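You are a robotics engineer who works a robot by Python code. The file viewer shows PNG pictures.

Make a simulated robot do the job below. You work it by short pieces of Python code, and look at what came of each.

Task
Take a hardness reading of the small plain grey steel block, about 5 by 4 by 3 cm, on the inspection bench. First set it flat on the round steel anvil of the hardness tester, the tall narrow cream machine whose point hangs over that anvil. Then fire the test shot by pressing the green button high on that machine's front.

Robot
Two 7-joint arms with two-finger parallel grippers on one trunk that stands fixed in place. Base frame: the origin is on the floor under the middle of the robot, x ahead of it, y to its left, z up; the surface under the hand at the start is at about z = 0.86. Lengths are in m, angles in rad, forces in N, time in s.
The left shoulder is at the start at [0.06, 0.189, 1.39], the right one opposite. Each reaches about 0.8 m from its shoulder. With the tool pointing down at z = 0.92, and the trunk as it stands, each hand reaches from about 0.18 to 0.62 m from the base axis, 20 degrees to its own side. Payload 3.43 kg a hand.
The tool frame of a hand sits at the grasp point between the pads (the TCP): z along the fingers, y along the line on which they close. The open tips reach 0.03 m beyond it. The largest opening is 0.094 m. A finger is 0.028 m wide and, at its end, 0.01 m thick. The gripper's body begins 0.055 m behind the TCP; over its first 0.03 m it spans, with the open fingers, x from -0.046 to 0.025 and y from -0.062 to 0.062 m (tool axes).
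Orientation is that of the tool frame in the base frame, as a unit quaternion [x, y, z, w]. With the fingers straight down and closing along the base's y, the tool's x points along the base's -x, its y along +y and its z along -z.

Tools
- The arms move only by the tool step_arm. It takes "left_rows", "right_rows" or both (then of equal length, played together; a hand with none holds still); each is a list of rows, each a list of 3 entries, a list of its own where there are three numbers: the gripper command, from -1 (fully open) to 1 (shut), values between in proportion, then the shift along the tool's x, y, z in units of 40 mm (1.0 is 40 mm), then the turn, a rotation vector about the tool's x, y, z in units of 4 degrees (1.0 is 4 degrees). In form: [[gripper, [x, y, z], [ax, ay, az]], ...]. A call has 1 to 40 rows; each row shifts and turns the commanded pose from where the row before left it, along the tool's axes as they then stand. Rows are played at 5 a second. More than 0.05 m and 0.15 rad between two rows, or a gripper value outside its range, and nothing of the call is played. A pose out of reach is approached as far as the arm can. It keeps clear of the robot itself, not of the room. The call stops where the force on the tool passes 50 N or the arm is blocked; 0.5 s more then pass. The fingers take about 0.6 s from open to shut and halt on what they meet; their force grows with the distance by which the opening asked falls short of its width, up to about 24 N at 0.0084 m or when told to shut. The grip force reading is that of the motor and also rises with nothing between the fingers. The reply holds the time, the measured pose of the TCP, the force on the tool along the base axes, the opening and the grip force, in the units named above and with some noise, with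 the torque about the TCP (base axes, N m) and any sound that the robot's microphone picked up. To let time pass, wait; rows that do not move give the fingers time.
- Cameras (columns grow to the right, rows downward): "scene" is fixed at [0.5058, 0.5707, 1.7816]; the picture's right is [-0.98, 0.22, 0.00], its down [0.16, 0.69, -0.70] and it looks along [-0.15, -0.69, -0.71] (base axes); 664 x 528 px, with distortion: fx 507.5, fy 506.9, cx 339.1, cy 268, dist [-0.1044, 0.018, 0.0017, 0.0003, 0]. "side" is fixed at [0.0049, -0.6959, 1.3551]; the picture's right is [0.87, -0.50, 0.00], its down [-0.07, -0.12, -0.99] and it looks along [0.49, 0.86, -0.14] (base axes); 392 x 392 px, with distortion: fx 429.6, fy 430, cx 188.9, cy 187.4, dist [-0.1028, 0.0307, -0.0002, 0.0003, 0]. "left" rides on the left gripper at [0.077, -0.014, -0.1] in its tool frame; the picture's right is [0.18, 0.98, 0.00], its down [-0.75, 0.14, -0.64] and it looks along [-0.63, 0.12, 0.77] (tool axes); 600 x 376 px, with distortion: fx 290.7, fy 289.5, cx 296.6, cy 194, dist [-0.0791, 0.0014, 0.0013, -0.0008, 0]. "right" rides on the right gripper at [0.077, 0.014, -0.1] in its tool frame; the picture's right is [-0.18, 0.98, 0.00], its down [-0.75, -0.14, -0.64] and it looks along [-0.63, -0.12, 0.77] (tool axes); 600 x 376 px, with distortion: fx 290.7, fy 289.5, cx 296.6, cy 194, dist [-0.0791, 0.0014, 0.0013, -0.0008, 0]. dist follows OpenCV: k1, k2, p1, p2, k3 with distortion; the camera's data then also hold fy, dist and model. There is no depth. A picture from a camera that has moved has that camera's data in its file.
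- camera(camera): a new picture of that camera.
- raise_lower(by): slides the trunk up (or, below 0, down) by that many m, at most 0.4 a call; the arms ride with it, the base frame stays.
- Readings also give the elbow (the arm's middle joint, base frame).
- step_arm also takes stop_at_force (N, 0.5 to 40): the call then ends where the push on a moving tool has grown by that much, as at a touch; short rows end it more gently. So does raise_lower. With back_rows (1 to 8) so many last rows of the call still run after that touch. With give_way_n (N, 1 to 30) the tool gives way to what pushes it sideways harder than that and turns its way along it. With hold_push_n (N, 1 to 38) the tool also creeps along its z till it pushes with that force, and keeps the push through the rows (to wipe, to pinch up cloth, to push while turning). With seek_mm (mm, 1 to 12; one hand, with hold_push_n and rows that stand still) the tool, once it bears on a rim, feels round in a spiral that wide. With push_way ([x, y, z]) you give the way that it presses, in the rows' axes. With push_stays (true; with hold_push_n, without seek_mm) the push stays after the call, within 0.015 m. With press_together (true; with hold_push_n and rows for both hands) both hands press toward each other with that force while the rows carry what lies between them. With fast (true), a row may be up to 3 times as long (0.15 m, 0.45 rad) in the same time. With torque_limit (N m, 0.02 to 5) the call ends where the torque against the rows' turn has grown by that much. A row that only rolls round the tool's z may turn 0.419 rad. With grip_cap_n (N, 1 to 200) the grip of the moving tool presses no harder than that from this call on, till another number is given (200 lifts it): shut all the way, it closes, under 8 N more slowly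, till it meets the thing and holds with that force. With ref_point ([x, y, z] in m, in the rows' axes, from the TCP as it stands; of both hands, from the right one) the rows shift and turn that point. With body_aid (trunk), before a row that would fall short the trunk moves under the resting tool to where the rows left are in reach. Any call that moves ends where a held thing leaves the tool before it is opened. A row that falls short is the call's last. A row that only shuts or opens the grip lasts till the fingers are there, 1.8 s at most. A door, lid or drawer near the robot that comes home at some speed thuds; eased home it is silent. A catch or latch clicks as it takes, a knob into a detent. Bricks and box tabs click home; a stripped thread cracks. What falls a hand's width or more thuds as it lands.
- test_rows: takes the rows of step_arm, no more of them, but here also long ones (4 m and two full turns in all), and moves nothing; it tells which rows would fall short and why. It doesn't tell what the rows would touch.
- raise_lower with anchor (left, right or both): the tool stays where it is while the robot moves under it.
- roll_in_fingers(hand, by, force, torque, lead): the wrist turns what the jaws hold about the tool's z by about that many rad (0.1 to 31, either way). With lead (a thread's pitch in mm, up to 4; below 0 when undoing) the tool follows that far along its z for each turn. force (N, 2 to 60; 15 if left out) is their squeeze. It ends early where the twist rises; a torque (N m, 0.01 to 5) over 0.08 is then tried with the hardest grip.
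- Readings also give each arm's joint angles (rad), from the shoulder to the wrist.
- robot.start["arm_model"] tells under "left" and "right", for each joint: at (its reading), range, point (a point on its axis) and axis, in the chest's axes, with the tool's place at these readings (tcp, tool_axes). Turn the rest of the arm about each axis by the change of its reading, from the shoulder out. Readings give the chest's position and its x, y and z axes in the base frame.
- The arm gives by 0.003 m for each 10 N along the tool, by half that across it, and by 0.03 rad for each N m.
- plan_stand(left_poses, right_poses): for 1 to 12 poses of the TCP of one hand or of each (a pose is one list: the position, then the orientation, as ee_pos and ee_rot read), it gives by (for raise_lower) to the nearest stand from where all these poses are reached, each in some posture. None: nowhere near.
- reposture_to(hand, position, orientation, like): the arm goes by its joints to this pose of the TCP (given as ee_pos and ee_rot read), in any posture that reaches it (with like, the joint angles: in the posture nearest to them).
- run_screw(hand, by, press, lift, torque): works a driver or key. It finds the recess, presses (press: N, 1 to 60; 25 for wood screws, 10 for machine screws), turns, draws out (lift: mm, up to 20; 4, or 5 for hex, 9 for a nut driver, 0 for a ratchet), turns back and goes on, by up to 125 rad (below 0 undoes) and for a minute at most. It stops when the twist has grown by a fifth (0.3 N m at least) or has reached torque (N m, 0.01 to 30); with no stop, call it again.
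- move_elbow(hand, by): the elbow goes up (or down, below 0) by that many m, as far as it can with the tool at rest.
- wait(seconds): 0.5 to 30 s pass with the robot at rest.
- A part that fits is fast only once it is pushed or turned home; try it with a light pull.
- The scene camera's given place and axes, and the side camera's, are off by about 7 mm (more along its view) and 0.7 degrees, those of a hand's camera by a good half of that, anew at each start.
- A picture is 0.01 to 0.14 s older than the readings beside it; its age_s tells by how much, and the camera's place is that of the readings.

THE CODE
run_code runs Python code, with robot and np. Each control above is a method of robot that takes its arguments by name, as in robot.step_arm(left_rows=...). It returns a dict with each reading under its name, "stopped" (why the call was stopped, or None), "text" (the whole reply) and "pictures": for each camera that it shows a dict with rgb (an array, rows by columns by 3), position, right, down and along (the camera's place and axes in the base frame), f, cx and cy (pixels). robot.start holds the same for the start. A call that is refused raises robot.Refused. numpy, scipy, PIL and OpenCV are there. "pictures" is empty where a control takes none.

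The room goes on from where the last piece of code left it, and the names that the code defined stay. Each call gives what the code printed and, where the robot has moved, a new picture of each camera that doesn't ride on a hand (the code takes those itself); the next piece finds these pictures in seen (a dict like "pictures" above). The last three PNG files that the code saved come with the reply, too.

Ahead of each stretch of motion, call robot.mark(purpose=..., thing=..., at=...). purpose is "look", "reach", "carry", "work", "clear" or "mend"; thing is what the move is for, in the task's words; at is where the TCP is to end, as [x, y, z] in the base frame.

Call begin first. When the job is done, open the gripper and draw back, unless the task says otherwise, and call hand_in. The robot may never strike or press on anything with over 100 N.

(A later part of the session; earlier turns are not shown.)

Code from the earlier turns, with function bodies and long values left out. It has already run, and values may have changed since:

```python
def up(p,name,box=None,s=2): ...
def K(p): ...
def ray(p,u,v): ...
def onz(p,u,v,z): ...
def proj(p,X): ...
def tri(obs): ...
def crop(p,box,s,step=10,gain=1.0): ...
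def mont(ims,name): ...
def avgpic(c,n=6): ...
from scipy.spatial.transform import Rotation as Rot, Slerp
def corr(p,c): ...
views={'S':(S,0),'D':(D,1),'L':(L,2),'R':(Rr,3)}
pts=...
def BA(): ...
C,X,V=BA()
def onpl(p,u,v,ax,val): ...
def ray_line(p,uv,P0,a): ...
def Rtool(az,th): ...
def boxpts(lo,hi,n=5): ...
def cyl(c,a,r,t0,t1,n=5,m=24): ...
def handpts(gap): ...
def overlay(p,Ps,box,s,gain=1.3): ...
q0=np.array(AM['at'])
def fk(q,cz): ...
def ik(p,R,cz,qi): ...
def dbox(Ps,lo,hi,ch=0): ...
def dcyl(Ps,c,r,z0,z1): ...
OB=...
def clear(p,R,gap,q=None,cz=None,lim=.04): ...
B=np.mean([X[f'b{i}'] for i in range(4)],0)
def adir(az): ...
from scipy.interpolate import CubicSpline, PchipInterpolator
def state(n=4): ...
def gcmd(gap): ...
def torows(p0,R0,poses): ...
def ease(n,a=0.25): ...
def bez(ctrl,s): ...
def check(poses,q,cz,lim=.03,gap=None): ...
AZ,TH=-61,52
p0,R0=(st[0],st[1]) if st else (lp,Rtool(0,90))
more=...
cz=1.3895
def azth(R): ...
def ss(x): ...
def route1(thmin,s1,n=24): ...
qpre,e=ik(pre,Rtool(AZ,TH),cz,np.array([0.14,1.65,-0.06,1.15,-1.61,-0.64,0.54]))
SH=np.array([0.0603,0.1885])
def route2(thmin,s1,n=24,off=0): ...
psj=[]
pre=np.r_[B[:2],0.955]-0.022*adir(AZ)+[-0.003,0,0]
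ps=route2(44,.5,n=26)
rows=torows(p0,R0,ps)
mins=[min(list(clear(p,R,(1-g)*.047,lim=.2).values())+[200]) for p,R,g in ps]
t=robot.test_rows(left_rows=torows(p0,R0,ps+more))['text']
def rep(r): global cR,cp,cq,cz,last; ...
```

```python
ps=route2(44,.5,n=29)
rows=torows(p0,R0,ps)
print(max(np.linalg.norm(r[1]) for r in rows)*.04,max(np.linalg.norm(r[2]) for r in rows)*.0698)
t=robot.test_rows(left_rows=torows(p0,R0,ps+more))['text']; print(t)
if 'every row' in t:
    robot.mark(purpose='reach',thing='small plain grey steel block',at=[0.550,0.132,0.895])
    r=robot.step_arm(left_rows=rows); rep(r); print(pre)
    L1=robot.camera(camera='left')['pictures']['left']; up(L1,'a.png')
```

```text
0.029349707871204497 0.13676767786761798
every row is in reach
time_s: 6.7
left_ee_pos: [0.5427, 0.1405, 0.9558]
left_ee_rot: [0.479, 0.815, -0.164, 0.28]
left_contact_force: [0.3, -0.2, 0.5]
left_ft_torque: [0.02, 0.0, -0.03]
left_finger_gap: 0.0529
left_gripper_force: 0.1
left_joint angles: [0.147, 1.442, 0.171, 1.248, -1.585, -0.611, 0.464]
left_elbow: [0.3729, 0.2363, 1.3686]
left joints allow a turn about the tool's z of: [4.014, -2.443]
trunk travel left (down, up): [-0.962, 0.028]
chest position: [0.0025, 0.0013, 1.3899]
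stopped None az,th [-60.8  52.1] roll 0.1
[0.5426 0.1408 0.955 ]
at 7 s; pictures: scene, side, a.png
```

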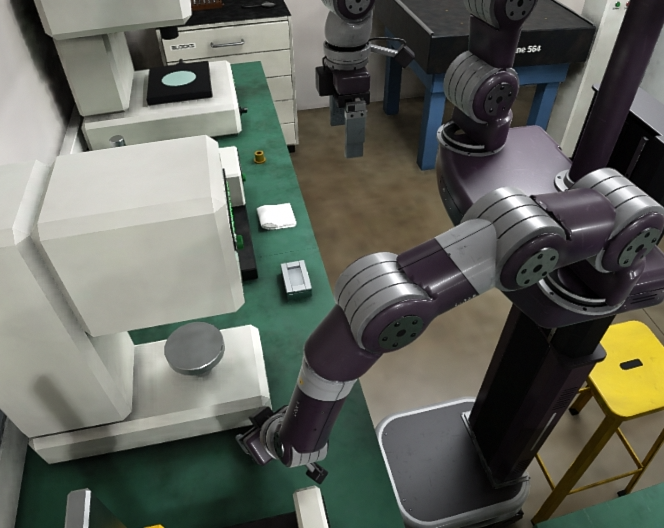

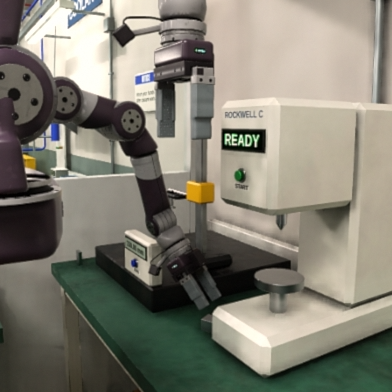

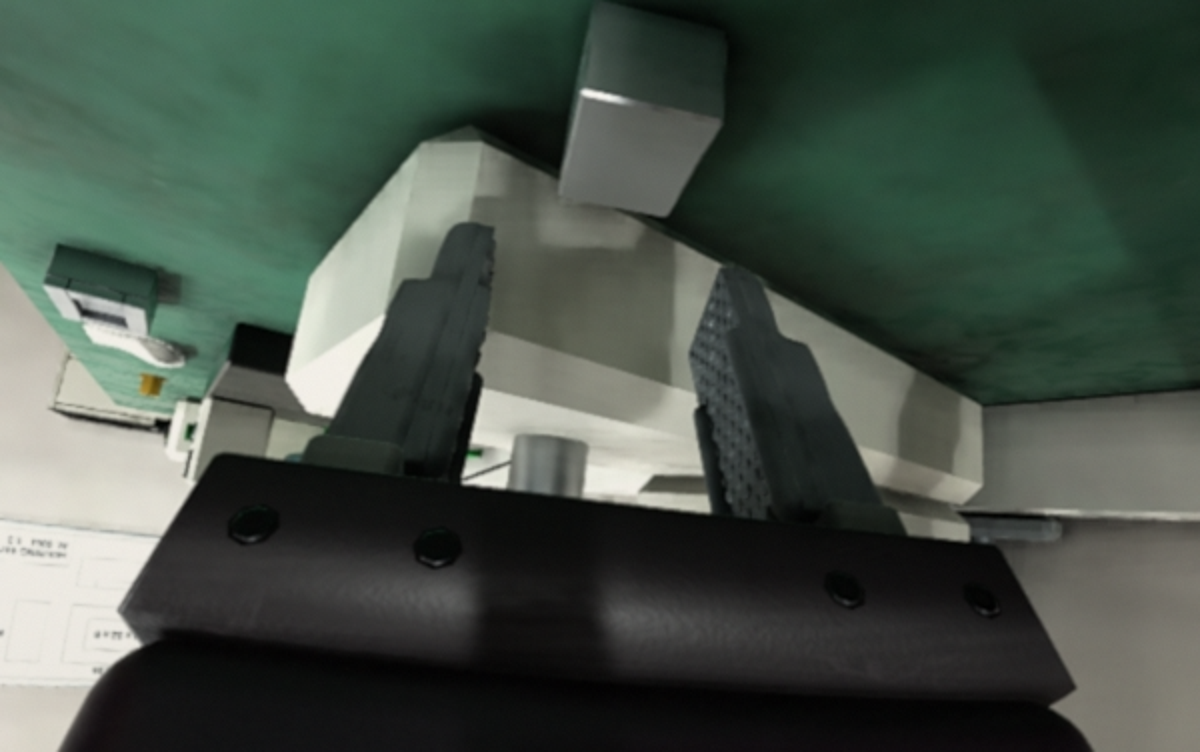

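```python
L1=avgpic('left',5); S1=seen['scene']; D1=seen['side']
V1=corr(L1,C[2])
Q=[X[f'b{i}'] for i in range(4)]+[X['b1']-[0,0,.029],X['b2']-[0,0,.029]]+[X[f'p{i}'] for i in range(4)]+[X['brass'],[.634,-.02,.951],[.529,.083,.87],[.51,.064,.87]]
print(proj(V1,Q))
overlay(V1,Q,(190,0,390,130),7,gain=1.5).save('a.png')
overlay(V1,Q,(0,110,310,260),5,gain=1.1).save('b.png')
def allpts(gap):
    _,_,Pj,Aj=fk(cq,cz); w=cp-cR[:,2]*.205
    return np.vstack([np.vstack(list(handpts(gap).values()))@cR.T+cp,cyl(w,Aj[5],.031,-.028,.028,2),cyl(w,Aj[4],.037,0.05,.1,2)])
mont([overlay(corr(S1,C[0]),allpts(.053),(225,380,350,528),6,gain=1.6),crop(S1,(225,380,350,528),6,gain=1.6)],'c.png')
print(fk(cq,cz)[0])
```

```text
[[275.0813  98.7625]
 [284.2771  43.9507]
 [358.2205  60.9856]
 [329.0928 108.8932]
 [291.6027  -2.0609]
 [360.9631  15.3766]
 [ 29.9032 159.3255]
 [ 17.7938 143.0783]
 [ 71.4109 156.3276]
 [ 72.9427 169.3173]
 [ 73.197  198.2036]
 [273.588  220.8739]
 [242.0396  62.0214]
 [202.9566  62.1849]]
[0.5405 0.1406 0.9575]
at 7 s; pictures: a.png, b.png, c.png
```

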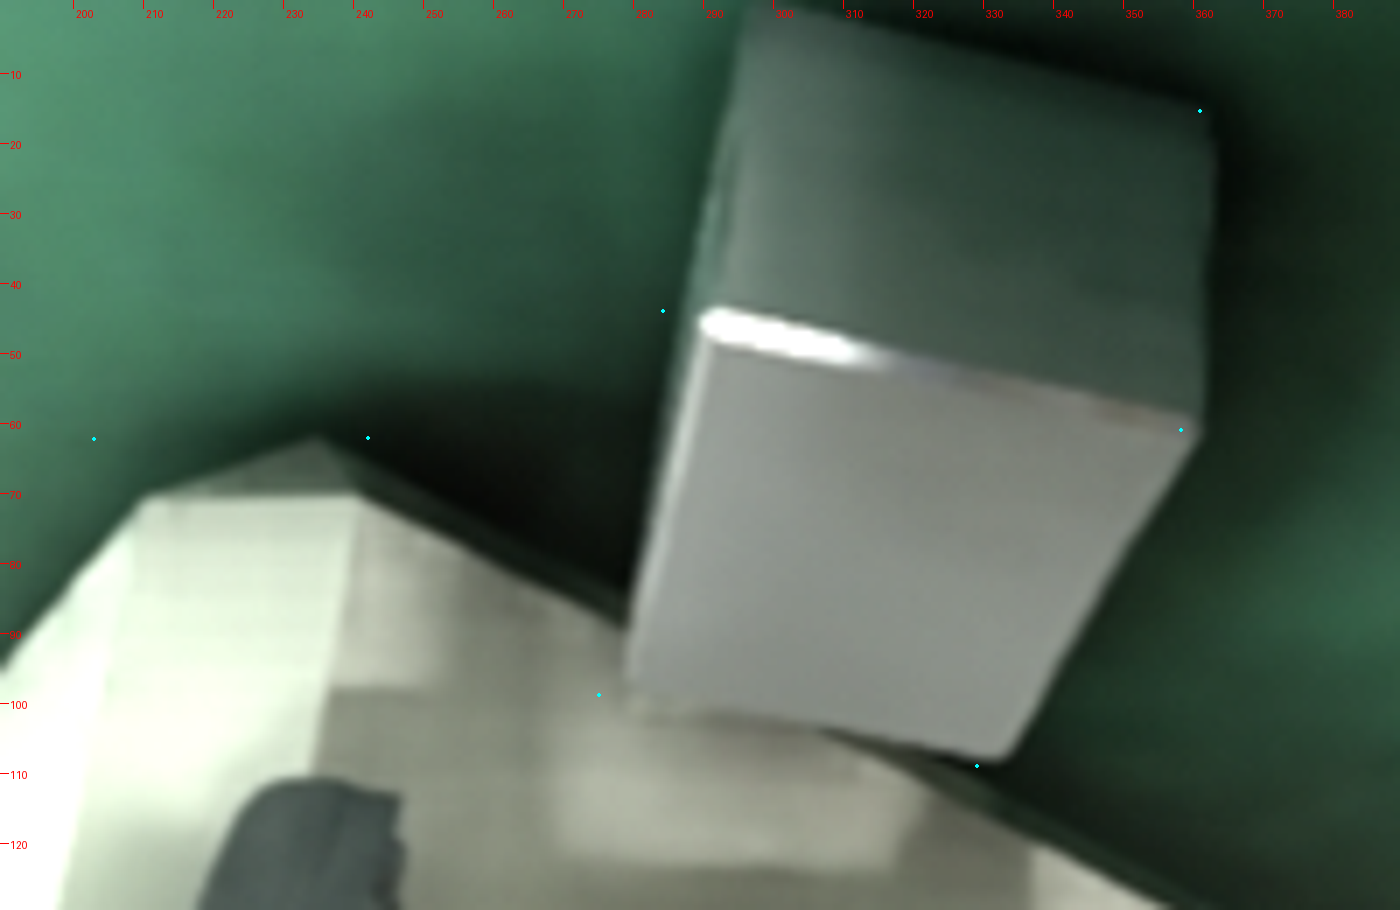

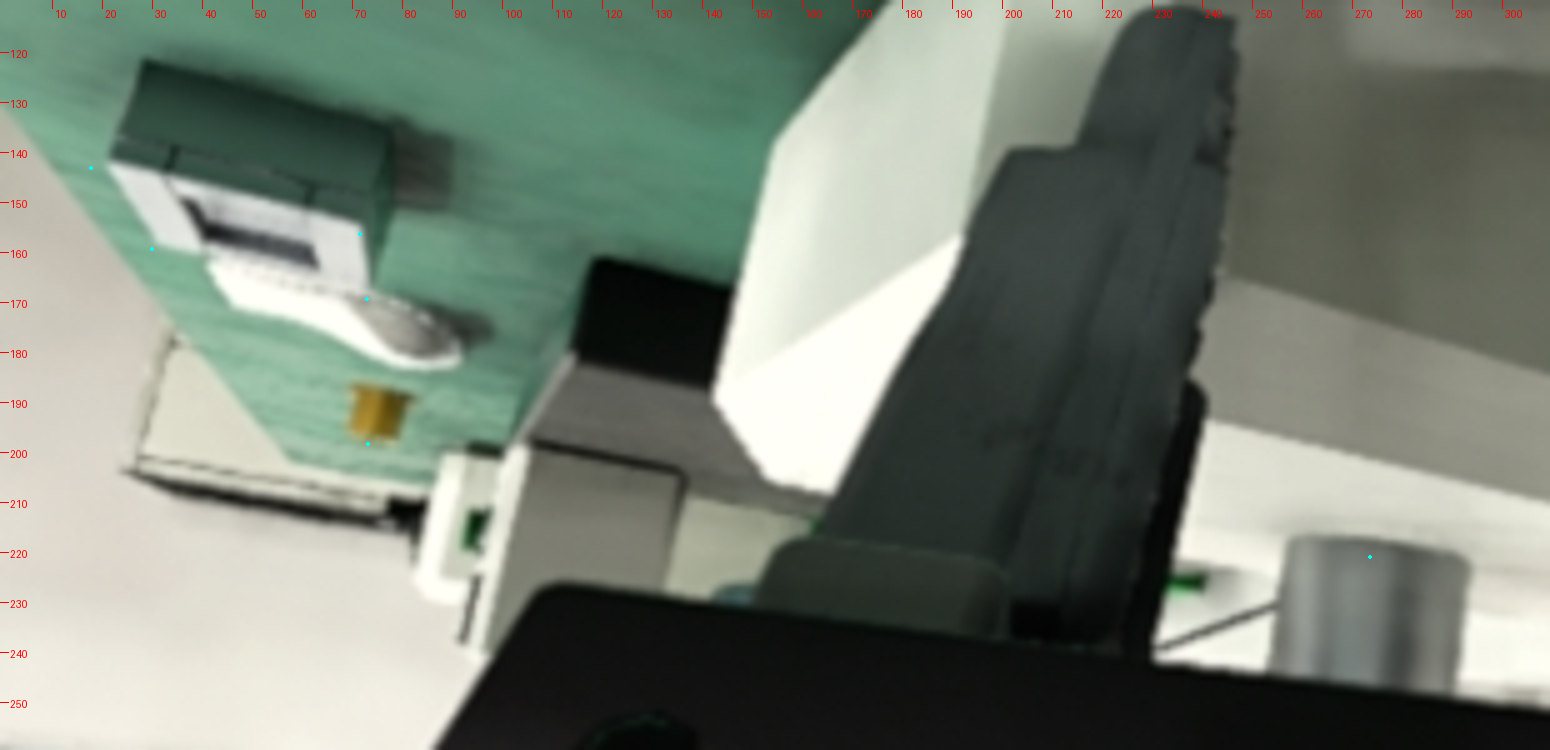

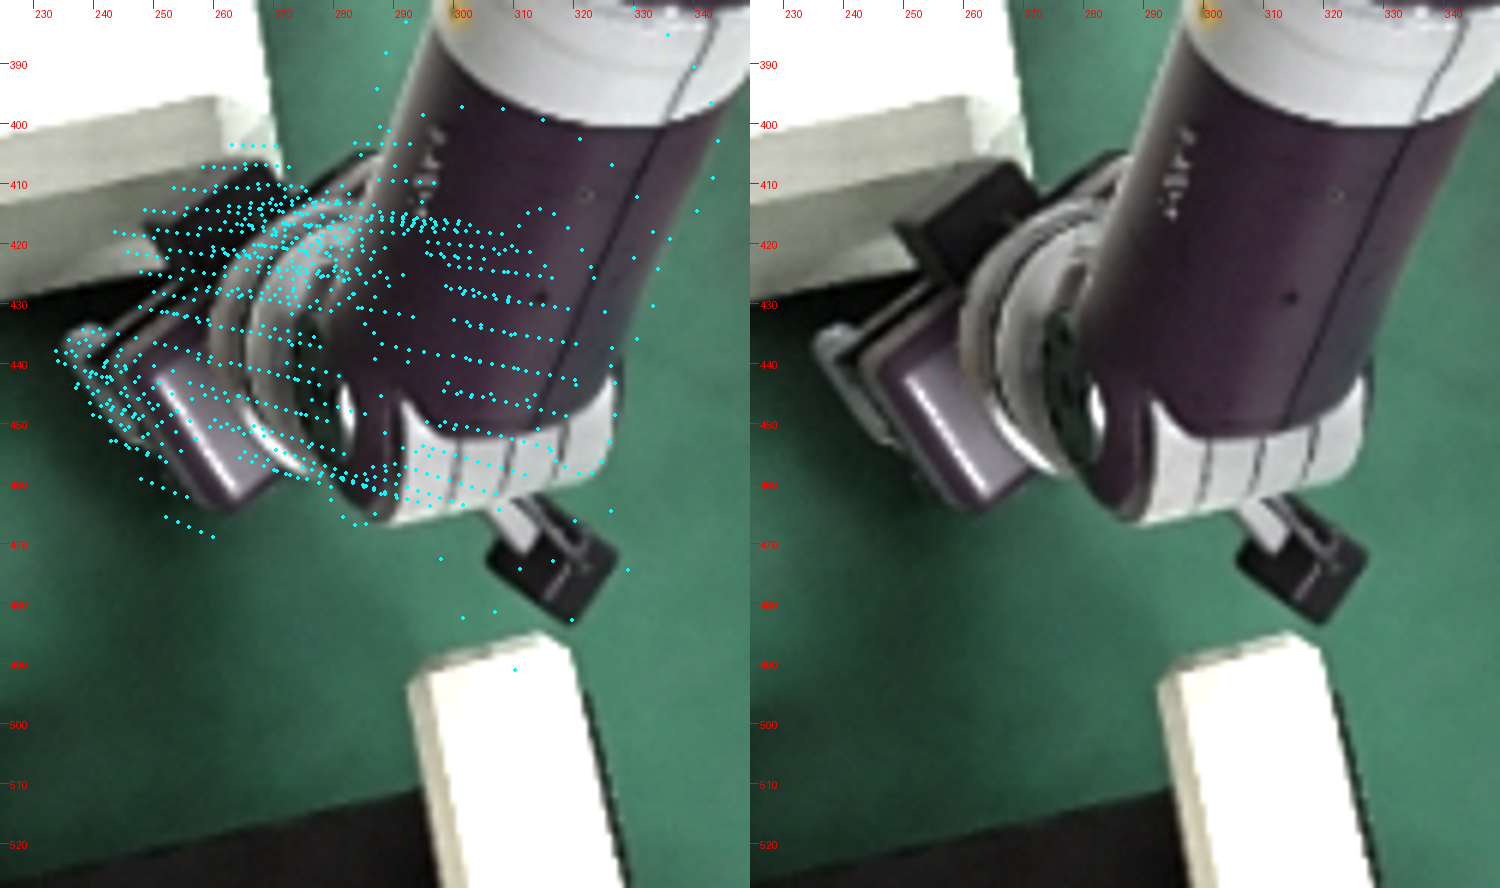

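```python
views['L1']=(L1,2)
for n,uv in {'b0':(278.3,98),'b1':(288,44.5),'b2':(362,60),'b3':(333.3,109),'p0':(31.5,158.5),'p1':(21,141.5),'p2':(72,155),'p3':(74,167.5),'brass':(74.5,197),'plate2':(115.5,180.5),'btr':(152.5,205)}.items(): pts[n]['L1']=uv
pts['bl1']={'S':(266,421.3),'L':(253,114.5),'L1':(240.5,70.2)}
pts['bl2']={'S':(272.5,412.7),'L':(247.3,106.5),'L1':(210,70.5)}
C,X,V=BA()
B=np.mean([X[f'b{i}'] for i in range(4)],0)
la=(X['b0']-X['b1']+X['b3']-X['b2']); sa=(X['b3']-X['b0']+X['b2']-X['b1'])
print(B,np.degrees(np.arctan2(la[1],la[0])),np.degrees(np.arctan2(sa[1],sa[0]))-90,np.linalg.norm(la)/2,np.linalg.norm(sa)/2)
print('bottom',ray_line(V['L1'],(363,16),X['b2'],np.array([0,0,1.])))
print('stem',onpl(V['L1'],274,232,1,-.02))
for th in (50,51,52):
  for d in (.010,.013):
    t=np.radians(th);h=.03*np.sin(t)+.012*np.cos(t)+.004
    p=np.r_[B[:2],.86+h]-d*adir(-60.5);R=Rtool(-60.5,th);q,e=ik(p,R,cz,cq); print(th,d,p,clear(p,R,.05,q,cz))
```

```text
[[ 0.0022 -0.0017 -0.0071 -0.0029  0.0117  0.0094]
 [ 0.0042 -0.0001 -0.0041 -0.0067  0.0072 -0.0013]
 [-0.001   0.0014  0.0022 -0.0038  0.0019 -0.0051]
 [ 0.0006  0.0002 -0.0022  0.0005  0.0049  0.0024]]
b0 [0.5547 0.0911 0.8885] {'S': [-0.0, -0.0], 'L': [0.2, 0.0], 'L1': [-0.0, 0.0]}
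b1 [0.53   0.1356 0.8886] {'S': [0.1, -0.5], 'L': [-0.1, 0.3], 'R': [-0.0, 0.2], 'D': [0.1, -0.4], 'L1': [-0.0, -0.2]}
b2 [0.5626 0.1535 0.8885] {'S': [-0.5, 0.1], 'L': [0.1, -0.2], 'R': [0.0, -0.1], 'D': [-0.6, 0.1], 'L1': [-0.0, 0.1]}
b3 [0.5869 0.1085 0.8887] {'S': [-0.8, 0.1], 'L': [0.3, -0.1], 'L1': [-0.2, -0.2]}
p0 [ 0.3769 -0.3324  0.8906] {'S': [0.0, -0.1], 'L': [-0.1, 0.0], 'R': [0.1, 0.0], 'L1': [0.0, -0.4]}
p1 [ 0.3763 -0.2322  0.8902] {'S': [0.4, 0.1], 'L': [-0.0, 0.3], 'R': [-0.0, 0.9], 'L1': [-0.6, 0.2]}
p2 [ 0.4368 -0.2318  0.8907] {'S': [0.6, 0.2], 'L': [-0.3, -0.1], 'R': [0.0, -0.4], 'L1': [0.7, -0.1]}
p3 [ 0.4369 -0.3326  0.8905] {'S': [-0.3, -0.2], 'L': [0.3, -0.1], 'R': [-0.1, -0.9], 'L1': [0.3, 0.4]}
anvil [ 0.6362 -0.0191  1.027 ] {'S': [0.0, 0.0], 'D': [0.1, -0.0]}
button [ 0.5153 -0.0204  1.259 ] {'S': [0.1, 0.1], 'D': [0.2, -0.1]}
hbl [0.5268 0.053  1.2021] {'S': [0.0, 0.0], 'D': [0.1, -0.0]}
htl [0.5269 0.0558 1.394 ] {'S': [-0.3, -0.3], 'D': [-0.6, 0.3]}
htr [ 0.5266 -0.0938  1.3941] {'S': [0.1, 0.1], 'D': [0.1, 0.0]}
btl [0.5308 0.0643 0.95  ] {'S': [0.3, 0.1], 'D': [0.5, -0.1], 'L': [0.0, -0.1]}
btr [ 0.5304 -0.1069  0.95  ] {'S': [0.7, 0.4], 'D': [0.4, 0.2], 'L1': [0.1, 0.3]}
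blue [0.4553 0.3778 0.9752] {'D': [0.0, 0.0], 'L': [-0.0, 0.1], 'R': [0.0, -0.1]}
plate_b [0.4698 0.2839 0.8591] {'D': [-0.4, 0.3], 'L': [-0.4, 0.3], 'R': [0.3, -0.0]}
plate_t [0.4693 0.2866 0.925 ] {'D': [-0.5, 0.2], 'L': [-0.2, 0.3]}
benchc [0.3253 0.8467 0.8591] {'D': [0.2, -0.1], 'L': [0.0, -0.1]}
gb [0.4132 0.7856 0.9098] {'D': [0.2, 0.0], 'L': [0.1, -0.1]}
brass [ 0.4276 -0.8528  0.8909] {'S': [-0.1, -0.2], 'R': [0.1, -0.1], 'L1': [-0.1, -0.1]}
disp_tr [0.466  0.3072 1.0365] {'D': [-0.1, 0.0], 'L': [-0.0, 0.0]}
disp_tl [0.465  0.4586 1.0353] {'D': [0.2, -0.0], 'L': [0.1, -0.1]}
plate2 [ 0.4997 -0.3218  0.8976] {'S': [-0.3, 0.5], 'R': [-0.2, 0.4], 'L1': [-0.5, -0.1]}
bl1 [0.5312 0.0785 0.8735] {'S': [-0.0, -0.4], 'L': [0.3, -0.7], 'L1': [0.2, 0.1]}
bl2 [0.5159 0.0641 0.8742] {'S': [0.0, 0.0], 'L': [-0.0, -0.1], 'L1': [0.0, 0.0]}
S [ 0.9304 -0.054 ]
S [-0.141   0.1175]
D [-0.0825  0.0485]
D [ 0.2943 -0.1661]
D [ 0.1429 -0.3703]
D [ 0.4173 -0.2061]
[0.5586 0.1222 0.8886] -61.30672447843463 -61.44805296713689 0.051031910739874724 0.03691843606367975
bottom (np.float64(-0.028151425096646285), np.float64(0.0007327795874201807))
stem [ 0.6367 -0.02    0.9632]
50 0.01 [0.5536 0.1309 0.8947] {'fing-bench': 4, 'fing-base': 6, 'neck-disp': 17, 'cam-disp': 26, 'wrist-disp': 13, 'fore-disp': 7, 'cam-plate': 20}
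50 0.013 [0.5522 0.1335 0.8947] {'fing-bench': 4, 'fing-base': 8, 'neck-disp': 14, 'cam-disp': 23, 'wrist-disp': 10, 'fore-disp': 4, 'cam-plate': 17}
51 0.01 [0.5536 0.1309 0.8949] {'fing-bench': 4, 'fing-base': 6, 'neck-disp': 19, 'cam-disp': 26, 'wrist-disp': 15, 'fore-disp': 10, 'cam-plate': 20}
51 0.013 [0.5522 0.1335 0.8949] {'fing-bench': 4, 'fing-base': 9, 'neck-disp': 17, 'cam-disp': 23, 'wrist-disp': 12, 'fore-disp': 7, 'cam-plate': 17}
52 0.01 [0.5536 0.1309 0.895 ] {'fing-bench': 4, 'fing-base': 6, 'neck-disp': 21, 'cam-disp': 26, 'wrist-disp': 17, 'fore-disp': 13, 'cam-plate': 20}
52 0.013 [0.5522 0.1335 0.895 ] {'fing-bench': 4, 'fing-base': 9, 'neck-disp': 19, 'cam-disp': 24, 'wrist-disp': 15, 'fore-disp': 10, 'cam-plate': 18}
at 7 s; pictures: none, as the robot has not moved
```

```python
ANV=np.array([0.6362,-0.0200,1.027]); BT=X['button']
OB['base']=lambda Q:dbox(Q,[.514,-.122,.8],[.95,.080,.950],.015)
OB['head']=lambda Q:dbox(Q,[.526,-.111,1.19],[.78,.070,1.408],.013)
AZ,TH=-61,51
G=np.r_[B[:2],0.8945]-0.011*adir(AZ); RG=Rtool(AZ,TH)
sl=Slerp([0,1],Rot.from_matrix([Rtool(-61,52),RG]))
ps=[(bez([pre,np.r_[G[:2],.93],np.r_[G[:2],.915],G],s),sl(s).as_matrix(),gcmd(.052)) for s in np.clip(ease(10),0,1)]
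robot.mark(purpose='reach',thing='small plain grey steel block',at=G.tolist())
r=robot.step_arm(left_rows=torows(pre,Rtool(-61,52),ps),stop_at_force=6); rep(r); print(G)
if not r['stopped'] and np.linalg.norm(cp-G)<.004:
    r=robot.step_arm(left_rows=[[1,[0,0,0],[0,0,0]]]); rep(r)
L2=avgpic('left',4); up(L2,'a.png')
```

```text
time_s: 9.8
left_ee_pos: [0.5536, 0.1327, 0.8974]
left_ee_rot: [0.477, 0.812, -0.171, 0.289]
left_contact_force: [-0.4, -0.1, 0.8]
left_ft_torque: [0.02, 0.0, 0.02]
left_finger_gap: 0.0529
left_gripper_force: 0.0
left_joint angles: [0.131, 1.719, 0.077, 0.983, -1.67, -0.632, 0.593]
left_elbow: [0.3578, 0.2267, 1.2986]
left joints allow a turn about the tool's z of: [4.014, -2.443]
trunk travel left (down, up): [-0.962, 0.028]
chest position: [0.0025, 0.0012, 1.3899]
stopped None az,th [-61.   50.8] roll -0.1
[0.5532 0.1318 0.8945]
time_s: 10.8
left_ee_pos: [0.5536, 0.1323, 0.8973]
left_ee_rot: [0.477, 0.812, -0.171, 0.289]
left_contact_force: [0.0, 0.0, 0.7]
left_mean force: [0.07, 0.78, -0.14]
left_ft_torque: [0.04, -0.03, -0.01]
left_finger_gap: 0.04
left_gripper_force: 24.1
left_joint angles: [0.129, 1.717, 0.079, 0.983, -1.67, -0.63, 0.595]
left_elbow: [0.3605, 0.2286, 1.2972]
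left joints allow a turn about the tool's z of: [4.014, -2.443]
trunk travel left (down, up): [-0.962, 0.028]
chest position: [0.0025, 0.0015, 1.3899]
stopped None az,th [-61.   50.8] roll -0.1
at 11 s; pictures: scene, side, a.png
```

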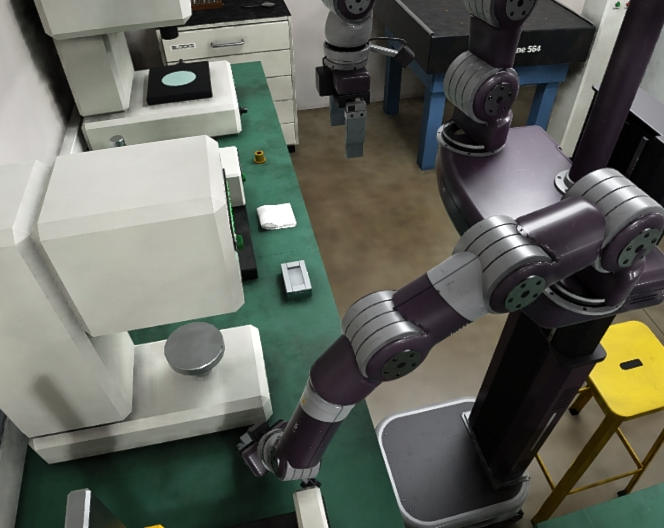

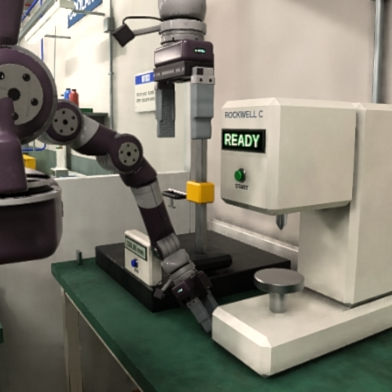

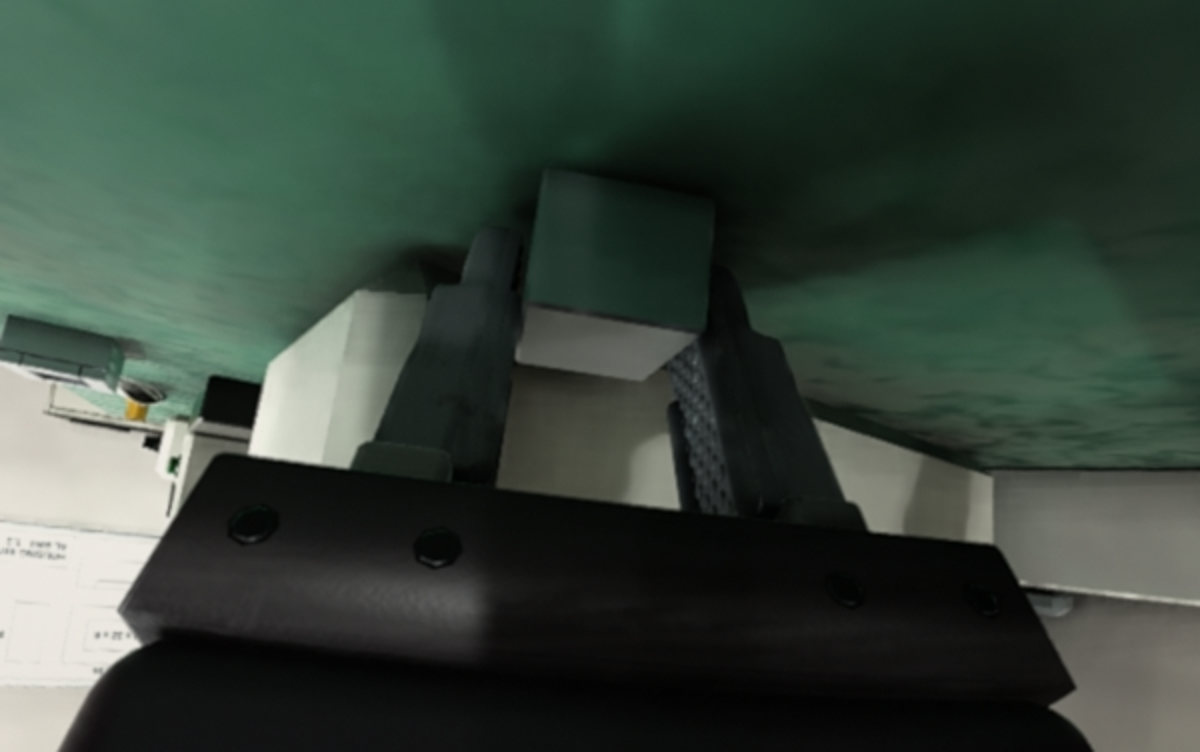

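```python
V2=corr(L2,C[2])
Q=[X[f'b{i}'] for i in range(4)]+[X['b1']-[0,0,.029],X['b2']-[0,0,.029]]
def gam(p,g=.6):
    q=dict(p); q['rgb']=(255*(p['rgb']/255.)**g).astype(np.uint8); return q
F=np.array([[x,y,z] for x in(-.012,.012) for y in(-.02,.02) for z in(.03,.005,-.03)])@cR.T+cp
overlay(gam(V2),np.vstack([Q,F]),(190,70,420,240),6,gain=1.1).save('a.png')
print(proj(V2,Q))
print(L2['position'],cp+cR@[.077,-.014,-.1])
print(tri([(V['L1'],288,44.5),(V2,262.5,152)]),tri([(V['L1'],362,60),(V2,352.5,166.5)]))
```

```text
[[258.156  176.6547]
 [260.4811 145.5293]
 [354.0544 161.1362]
 [322.651  187.0537]
 [271.3217  78.7789]
 [359.2183  96.0792]]
[0.4804 0.2321 0.9252] [0.4817 0.2329 0.926 ]
(array([0.5284, 0.1398, 0.8924]), [array([1.4, 0.4]), array([-1.7, -0.4])]) (array([0.5588, 0.1568, 0.8924]), [array([-0.4, -0. ]), array([0.5, 0.1])])
at 11 s; pictures: a.png
```

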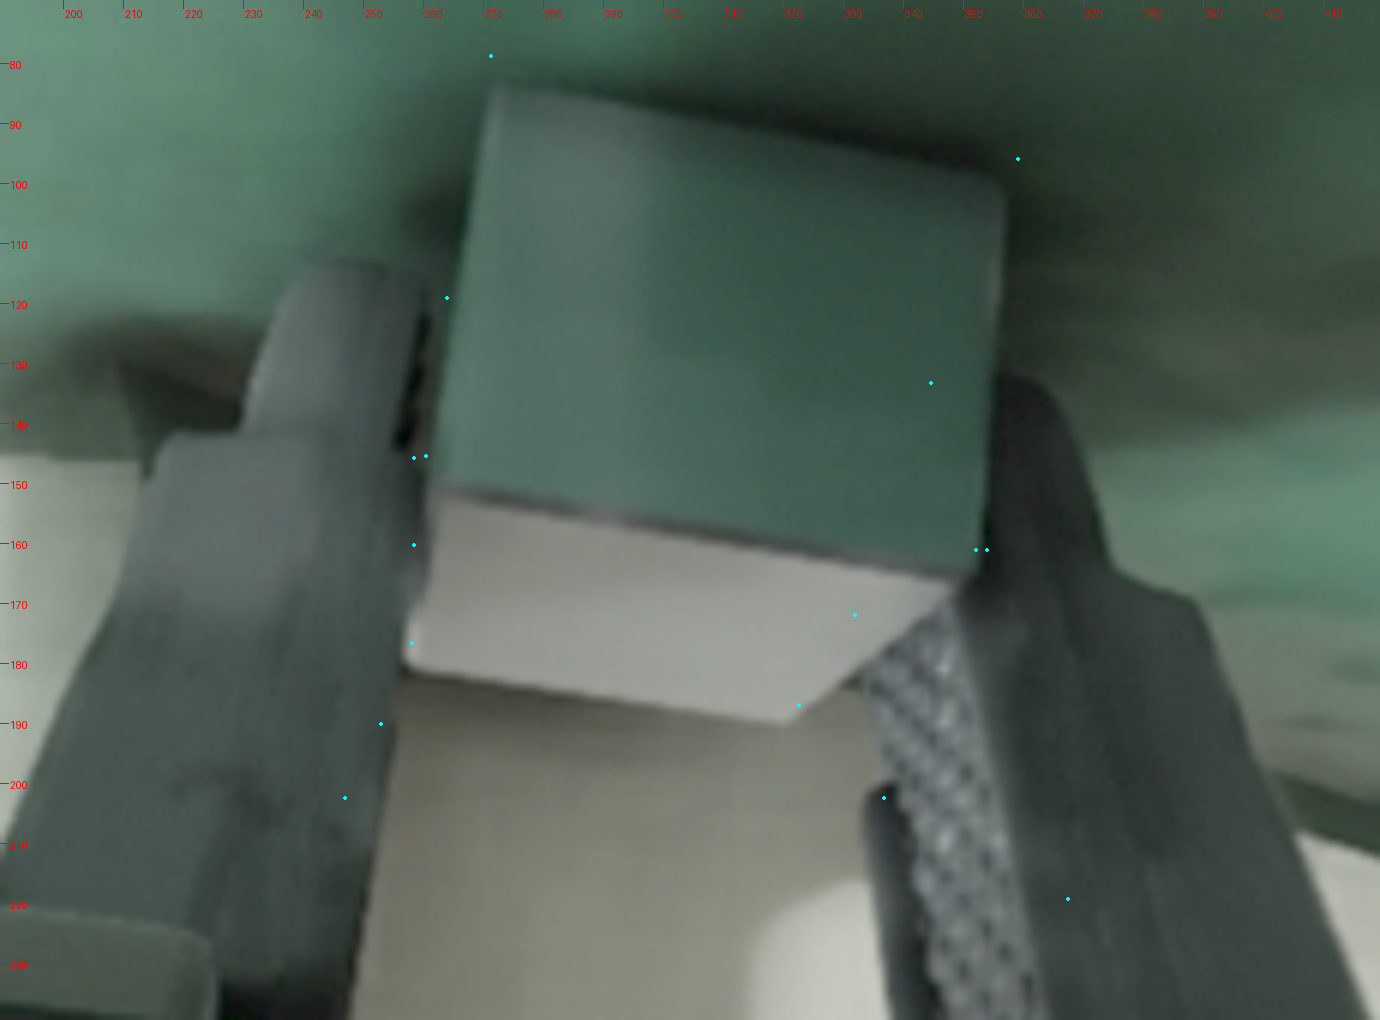

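```python
pG,RGm=cp.copy(),cR.copy()
a=adir(-61)
bot=np.r_[B[:2],0.8605]
bc_t=RGm.T@(bot-pG); bc_t[1]=0
edge_t=RGm.T@(bot-0.025*a-pG); edge_t[1]=0
print(bc_t,edge_t)
def placepose(az,th,e,dz):
    R=Rtool(az,th); return ANV-(0.025+e)*adir(az)+[0,0,dz]-R@edge_t,R
for az in (-78,-83,-88):
  for th,dz in ((42,.007),(44,.007),(44,0),(46,0),(48,0),(51,0)):
    p,R=placepose(az,th,.004,dz); q,e=ik(p,R,cz,np.array([-0.08,1.72,-0.24,0.8,-2.06,-0.96,1.12])); print(az,th,dz,p.round(4),q.round(2),round(e,2),clear(p,R,.04,q,cz,.03))
for az in (-78,-83,-86):
    p,R=placepose(az,44,.004,.007); pp,_=placepose(az,44,.08,.012)
    print(az,robot.test_rows(left_rows=torows(pG,RGm,[(pG+[0,0,.09],RGm,1),(pp,R,1),(p,R,1),(p-[0,0,.01],R,1)]))['text'])
```

```text
[0.0146 0.     0.0356] [0.0339 0.     0.0198]
-78 42 0.007 [0.6318 0.0005 1.0725] [-0.07  1.64 -0.23  0.91 -2.02 -0.92  1.08] 0.0 {'motor-head': 16, 'neck-head': 13, 'fing-anvil': 16, 'motor-point': 24}
-78 44 0.007 [ 0.6321 -0.0008  1.0722] [-0.08  1.63 -0.23  0.91 -2.06 -0.9   1.12] 0.0 {'body-head': 28, 'motor-head': 15, 'neck-head': 8, 'fing-anvil': 15, 'motor-point': 20}
-78 44 0 [ 0.6321 -0.0008  1.0652] [-0.08  1.66 -0.23  0.89 -2.07 -0.9   1.12] 0.0 {'motor-head': 22, 'neck-head': 13, 'fing-anvil': 8, 'motor-point': 20}
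-78 46 0 [ 0.6324 -0.0021  1.0648] [-0.09  1.65 -0.23  0.88 -2.11 -0.88  1.17] 0.0 {'motor-head': 21, 'neck-head': 8, 'wrist-head': 26, 'fore-head': 29, 'fing-anvil': 7, 'motor-point': 16}
-78 48 0 [ 0.6327 -0.0033  1.0644] [-0.11  1.65 -0.24  0.88 -2.16 -0.87  1.21] 0.0 {'motor-head': 20, 'neck-head': 3, 'wrist-head': 19, 'fore-head': 24, 'fing-anvil': 7, 'body-point': 29, 'motor-point': 12}
-78 51 0 [ 0.6331 -0.0052  1.0637] [-0.12  1.65 -0.24  0.86 -2.23 -0.85  1.29] 0.0 {'motor-head': 20, 'neck-head': -4, 'wrist-head': 9, 'fore-head': 14, 'fing-anvil': 5, 'body-point': 24, 'motor-point': 6}
-83 42 0.007 [0.6336 0.0008 1.0725] [-0.07  1.74 -0.26  0.72 -2.13 -1.04  1.17] 0.0 {'motor-head': 16, 'neck-head': 15, 'fing-anvil': 16, 'motor-point': 24}
-83 44 0.007 [ 0.6338 -0.0005  1.0722] [-0.08  1.73 -0.26  0.73 -2.17 -1.02  1.2 ] 0.0 {'body-head': 28, 'motor-head': 15, 'neck-head': 10, 'fing-anvil': 15, 'motor-point': 20}
-83 44 0 [ 0.6338 -0.0005  1.0652] [-0.08  1.76 -0.26  0.68 -2.17 -1.03  1.21] 0.0 {'motor-head': 22, 'neck-head': 15, 'fing-anvil': 8, 'motor-point': 20}
-83 46 0 [ 0.634  -0.0018  1.0648] [-0.09  1.75 -0.26  0.69 -2.21 -1.01  1.24] 0.0 {'motor-head': 21, 'neck-head': 9, 'wrist-head': 28, 'fing-anvil': 7, 'motor-point': 16}
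-83 48 0 [ 0.6341 -0.0031  1.0644] [-0.1   1.75 -0.26  0.69 -2.25 -1.    1.27] 0.0 {'motor-head': 20, 'neck-head': 4, 'wrist-head': 21, 'fore-head': 26, 'fing-anvil': 7, 'body-point': 29, 'motor-point': 12}
-83 51 0 [ 0.6344 -0.005   1.0637] [-0.12  1.74 -0.26  0.68 -2.32 -0.98  1.33] 0.0 {'motor-head': 20, 'neck-head': -2, 'wrist-head': 12, 'fore-head': 16, 'fing-anvil': 5, 'body-point': 24, 'motor-point': 6}
-88 42 0.007 [0.6355 0.001  1.0725] [-0.06  1.88 -0.21  0.34 -2.23 -1.2   1.3 ] 0.35 {'motor-head': 16, 'neck-head': 15, 'fing-anvil': 16, 'motor-point': 24}
-88 44 0.007 [ 0.6355 -0.0003  1.0722] [-0.07  1.87 -0.21  0.34 -2.27 -1.19  1.32] 0.29 {'body-head': 28, 'motor-head': 15, 'neck-head': 10, 'fing-anvil': 15, 'motor-point': 20}
-88 44 0 [ 0.6355 -0.0003  1.0652] [-0.07  1.88 -0.21  0.34 -2.26 -1.18  1.31] 0.44 {'motor-head': 22, 'neck-head': 15, 'fing-anvil': 8, 'motor-point': 20}
-88 46 0 [ 0.6356 -0.0017  1.0648] [-0.08  1.87 -0.21  0.34 -2.3  -1.17  1.34] 0.39 {'motor-head': 21, 'neck-head': 10, 'wrist-head': 29, 'fing-anvil': 7, 'motor-point': 16}
-88 48 0 [ 0.6356 -0.003   1.0644] [-0.1   1.87 -0.21  0.34 -2.34 -1.16  1.37] 0.35 {'motor-head': 20, 'neck-head': 4, 'wrist-head': 22, 'fore-head': 27, 'fing-anvil': 7, 'body-point': 29, 'motor-point': 12}
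-88 51 0 [ 0.6357 -0.0049  1.0637] [-0.11  1.85 -0.21  0.34 -2.4  -1.15  1.41] 0.32 {'motor-head': 20, 'neck-head': -2, 'wrist-head': 12, 'fore-head': 17, 'fing-anvil': 5, 'body-point': 24, 'motor-point': 6}
-78 every row is in reach
-83 every row is in reach
-86 every row is in reach
at 11 s; pictures: scene, side
```

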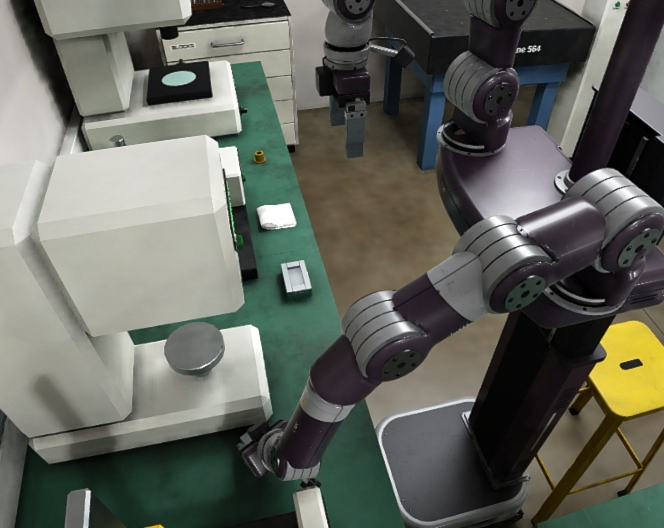

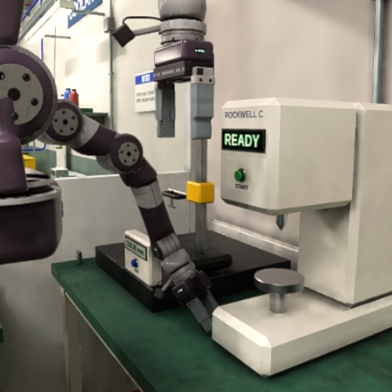

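```python
AZP=-82
pp,RP=placepose(AZP,44,.083,.011)
sl=Slerp([0,1],Rot.from_matrix([RGm,RP]))
ps=[(bez([pG,pG+[0,0,.09],[.575,.125,1.06],pp+[-.008,.025,0],pp],s),sl(ss((s-.15)/.8)).as_matrix(),1) for s in np.clip(ease(18,.35),0,1)]
blk_t=(boxpts([-.0255,-.02,0],[.0255,.02,.029])@np.stack([a,np.cross([0,0,1],a),[0,0,1]])+bot-pG)@RGm
check(ps,cq,cz,gap=.04)
print([round(1000*min(OB[o](blk_t@R.T+p).min() for o in('base','anvil'))) for p,R,g in ps])
rows=torows(pG,RGm,ps); t=robot.test_rows(left_rows=rows)['text']; print(t)
print(max(np.linalg.norm(r[1]) for r in rows)*.04,max(np.linalg.norm(r[2]) for r in rows)*.0698)
q=cq;ok=True
for p,R,g in ps[2:]:
    q,e=ik(p,R,cz,q); ok&=min(clear(p,R,.04,q,cz,1).values())>=10
if ok and 'every row' in t:
    robot.mark(purpose='carry',thing='small plain grey steel block onto the anvil',at=placepose(AZP,45,.004,0)[0].tolist())
    r=robot.step_arm(left_rows=rows); rep(r); print(pp)
    L3=avgpic('left',4); up(gam(L3,.8),'a.png')
```

```text
0 [0.554 0.132 0.901] [ 0.13  1.72  0.08  0.98 -1.68 -0.63  0.6 ] 0.0 {'fing-bench': 10, 'fing-base': 13, 'neck-disp': 17, 'cam-disp': 24, 'wrist-disp': 13, 'fore-disp': 9, 'cam-plate': 18}
1 [0.554 0.132 0.91 ] [ 0.13  1.67  0.09  1.02 -1.66 -0.63  0.59] 0.0 {'fing-bench': 19, 'fing-base': 13, 'neck-disp': 17, 'cam-disp': 24, 'wrist-disp': 14, 'fore-disp': 16, 'cam-plate': 18}
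2 [0.554 0.132 0.925] [ 0.13  1.61  0.11  1.08 -1.65 -0.63  0.57] 0.0 {'fing-base': 13, 'neck-disp': 22, 'cam-disp': 24, 'wrist-disp': 20, 'fore-disp': 30, 'cam-plate': 26}
3 [0.556 0.131 0.944] [ 0.13  1.54  0.12  1.14 -1.64 -0.63  0.56] 0.0 {'fing-base': 12, 'cam-disp': 25}
4 [0.559 0.13  0.965] [ 0.13  1.47  0.13  1.2  -1.64 -0.63  0.56] 0.0 {'fing-base': 18, 'cam-disp': 26}
5 [0.563 0.128 0.986] [ 0.13  1.42  0.12  1.24 -1.68 -0.65  0.59] 0.0 {'cam-disp': 26}
6 [0.568 0.126 1.005] [ 0.13  1.39  0.1   1.25 -1.75 -0.67  0.64] 0.0 {'cam-disp': 27}
7 [0.574 0.123 1.022] [ 0.13  1.38  0.07  1.25 -1.82 -0.71  0.69] 0.0 {}
8 [0.581 0.119 1.037] [ 0.12  1.38  0.04  1.23 -1.9  -0.76  0.75] 0.0 {}
9 [0.588 0.114 1.049] [ 0.12  1.39  0.01  1.18 -1.97 -0.81  0.8 ] 0.0 {}
10 [0.596 0.109 1.058] [ 0.12  1.42 -0.02  1.13 -2.03 -0.87  0.85] 0.0 {}
11 [0.603 0.103 1.066] [ 0.11  1.45 -0.05  1.06 -2.08 -0.93  0.89] 0.0 {}
12 [0.61  0.097 1.071] [ 0.1   1.49 -0.08  1.   -2.12 -0.98  0.93] 0.0 {}
13 [0.615 0.091 1.074] [ 0.09  1.53 -0.1   0.94 -2.14 -1.01  0.97] 0.0 {}
14 [0.619 0.086 1.075] [ 0.08  1.55 -0.11  0.9  -2.15 -1.03  0.99] 0.0 {}
15 [0.621 0.081 1.076] [ 0.07  1.56 -0.12  0.88 -2.15 -1.03  1.01] 0.0 {}
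16 [0.622 0.079 1.076] [ 0.07  1.57 -0.12  0.88 -2.15 -1.03  1.02] 0.0 {}
17 [0.622 0.078 1.076] [ 0.07  1.57 -0.12  0.87 -2.15 -1.03  1.02] 0.0 {}
[10, 10, 10, 9, 8, 15, 27, 37, 52, 48, 40, 33, 27, 22, 19, 18, 17, 17]
every row is in reach
0.021429628012778194 0.05366292857047973
time_s: 14.6
left_ee_pos: [0.6231, 0.0763, 1.0736]
left_ee_rot: [0.607, 0.694, -0.254, 0.293]
left_contact_force: [-0.5, -0.9, -3.3]
left_ft_torque: [0.03, -0.01, 0.0]
left_finger_gap: 0.04
left_gripper_force: 24.6
left_joint angles: [0.059, 1.543, -0.106, 0.895, -2.149, -1.019, 1.002]
left_elbow: [0.3785, 0.207, 1.3803]
left joints allow a turn about the tool's z of: [4.014, -1.92]
trunk travel left (down, up): [-0.962, 0.028]
chest position: [0.0027, 0.0002, 1.3895]
stopped None az,th [-82.1  44.4] roll 0.2
[0.6225 0.0777 1.0762]
at 15 s; pictures: scene, side, a.png
```

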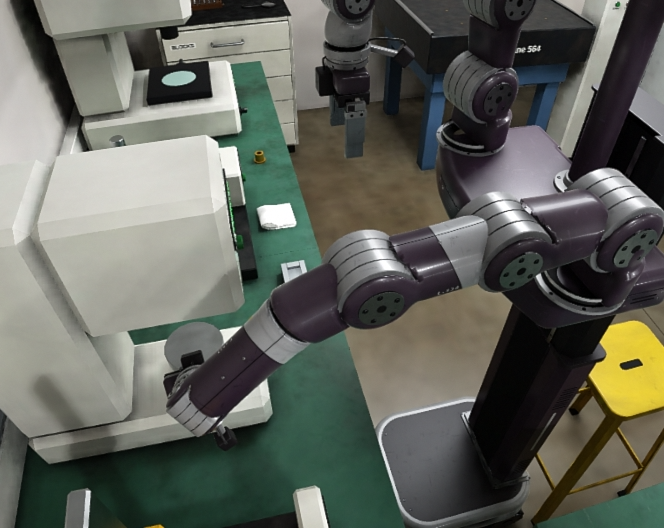

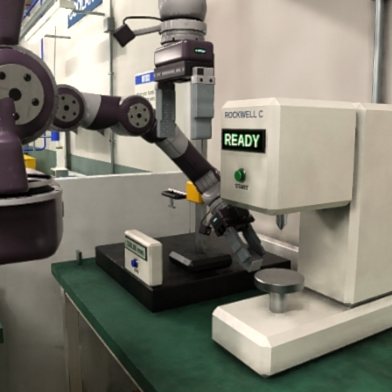

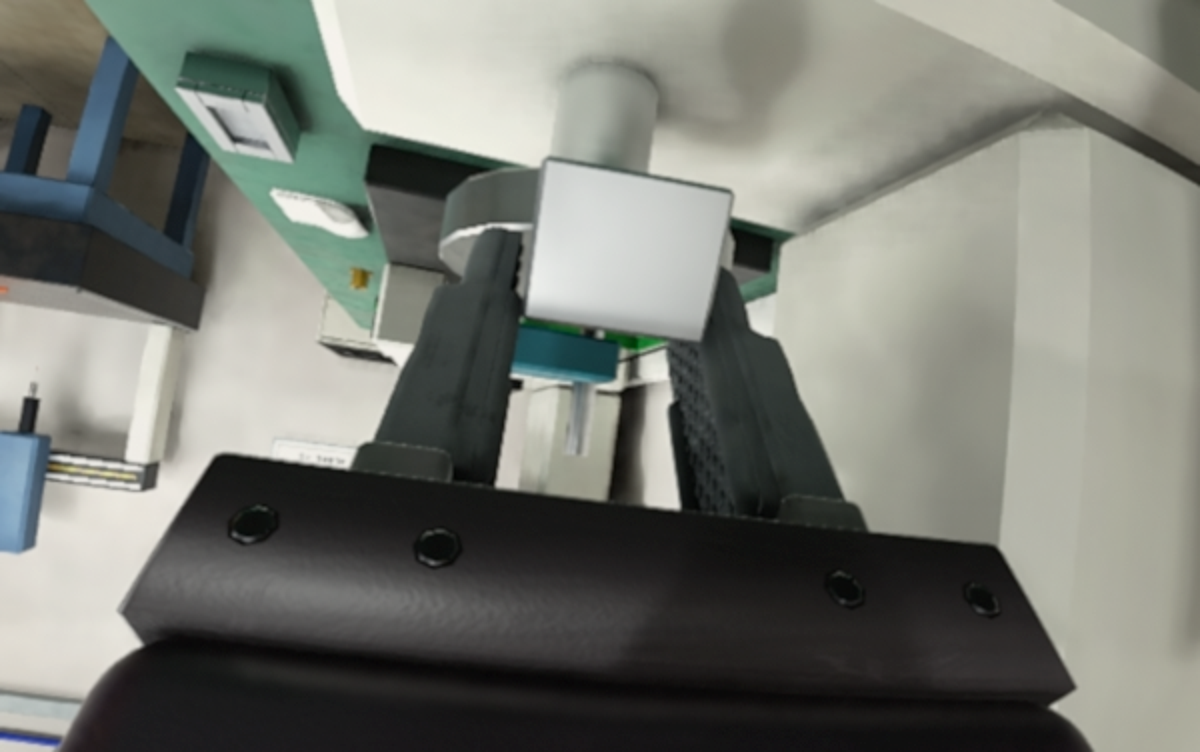

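```python
L3b=avgpic('left',4); D3=avgpic('side',6)
mont([crop(gam(L3,.8),(210,60,390,190),4),crop(gam(L3b,.8),(210,60,390,190),4)],'a.png')
crop(gam(L3b,.8),(210,20,390,190),7).save('b.png')
crop(gam(D3,.7),(195,190,315,310),9).save('c.png')
```

```text
at 15 s; pictures: a.png, b.png, c.png
```

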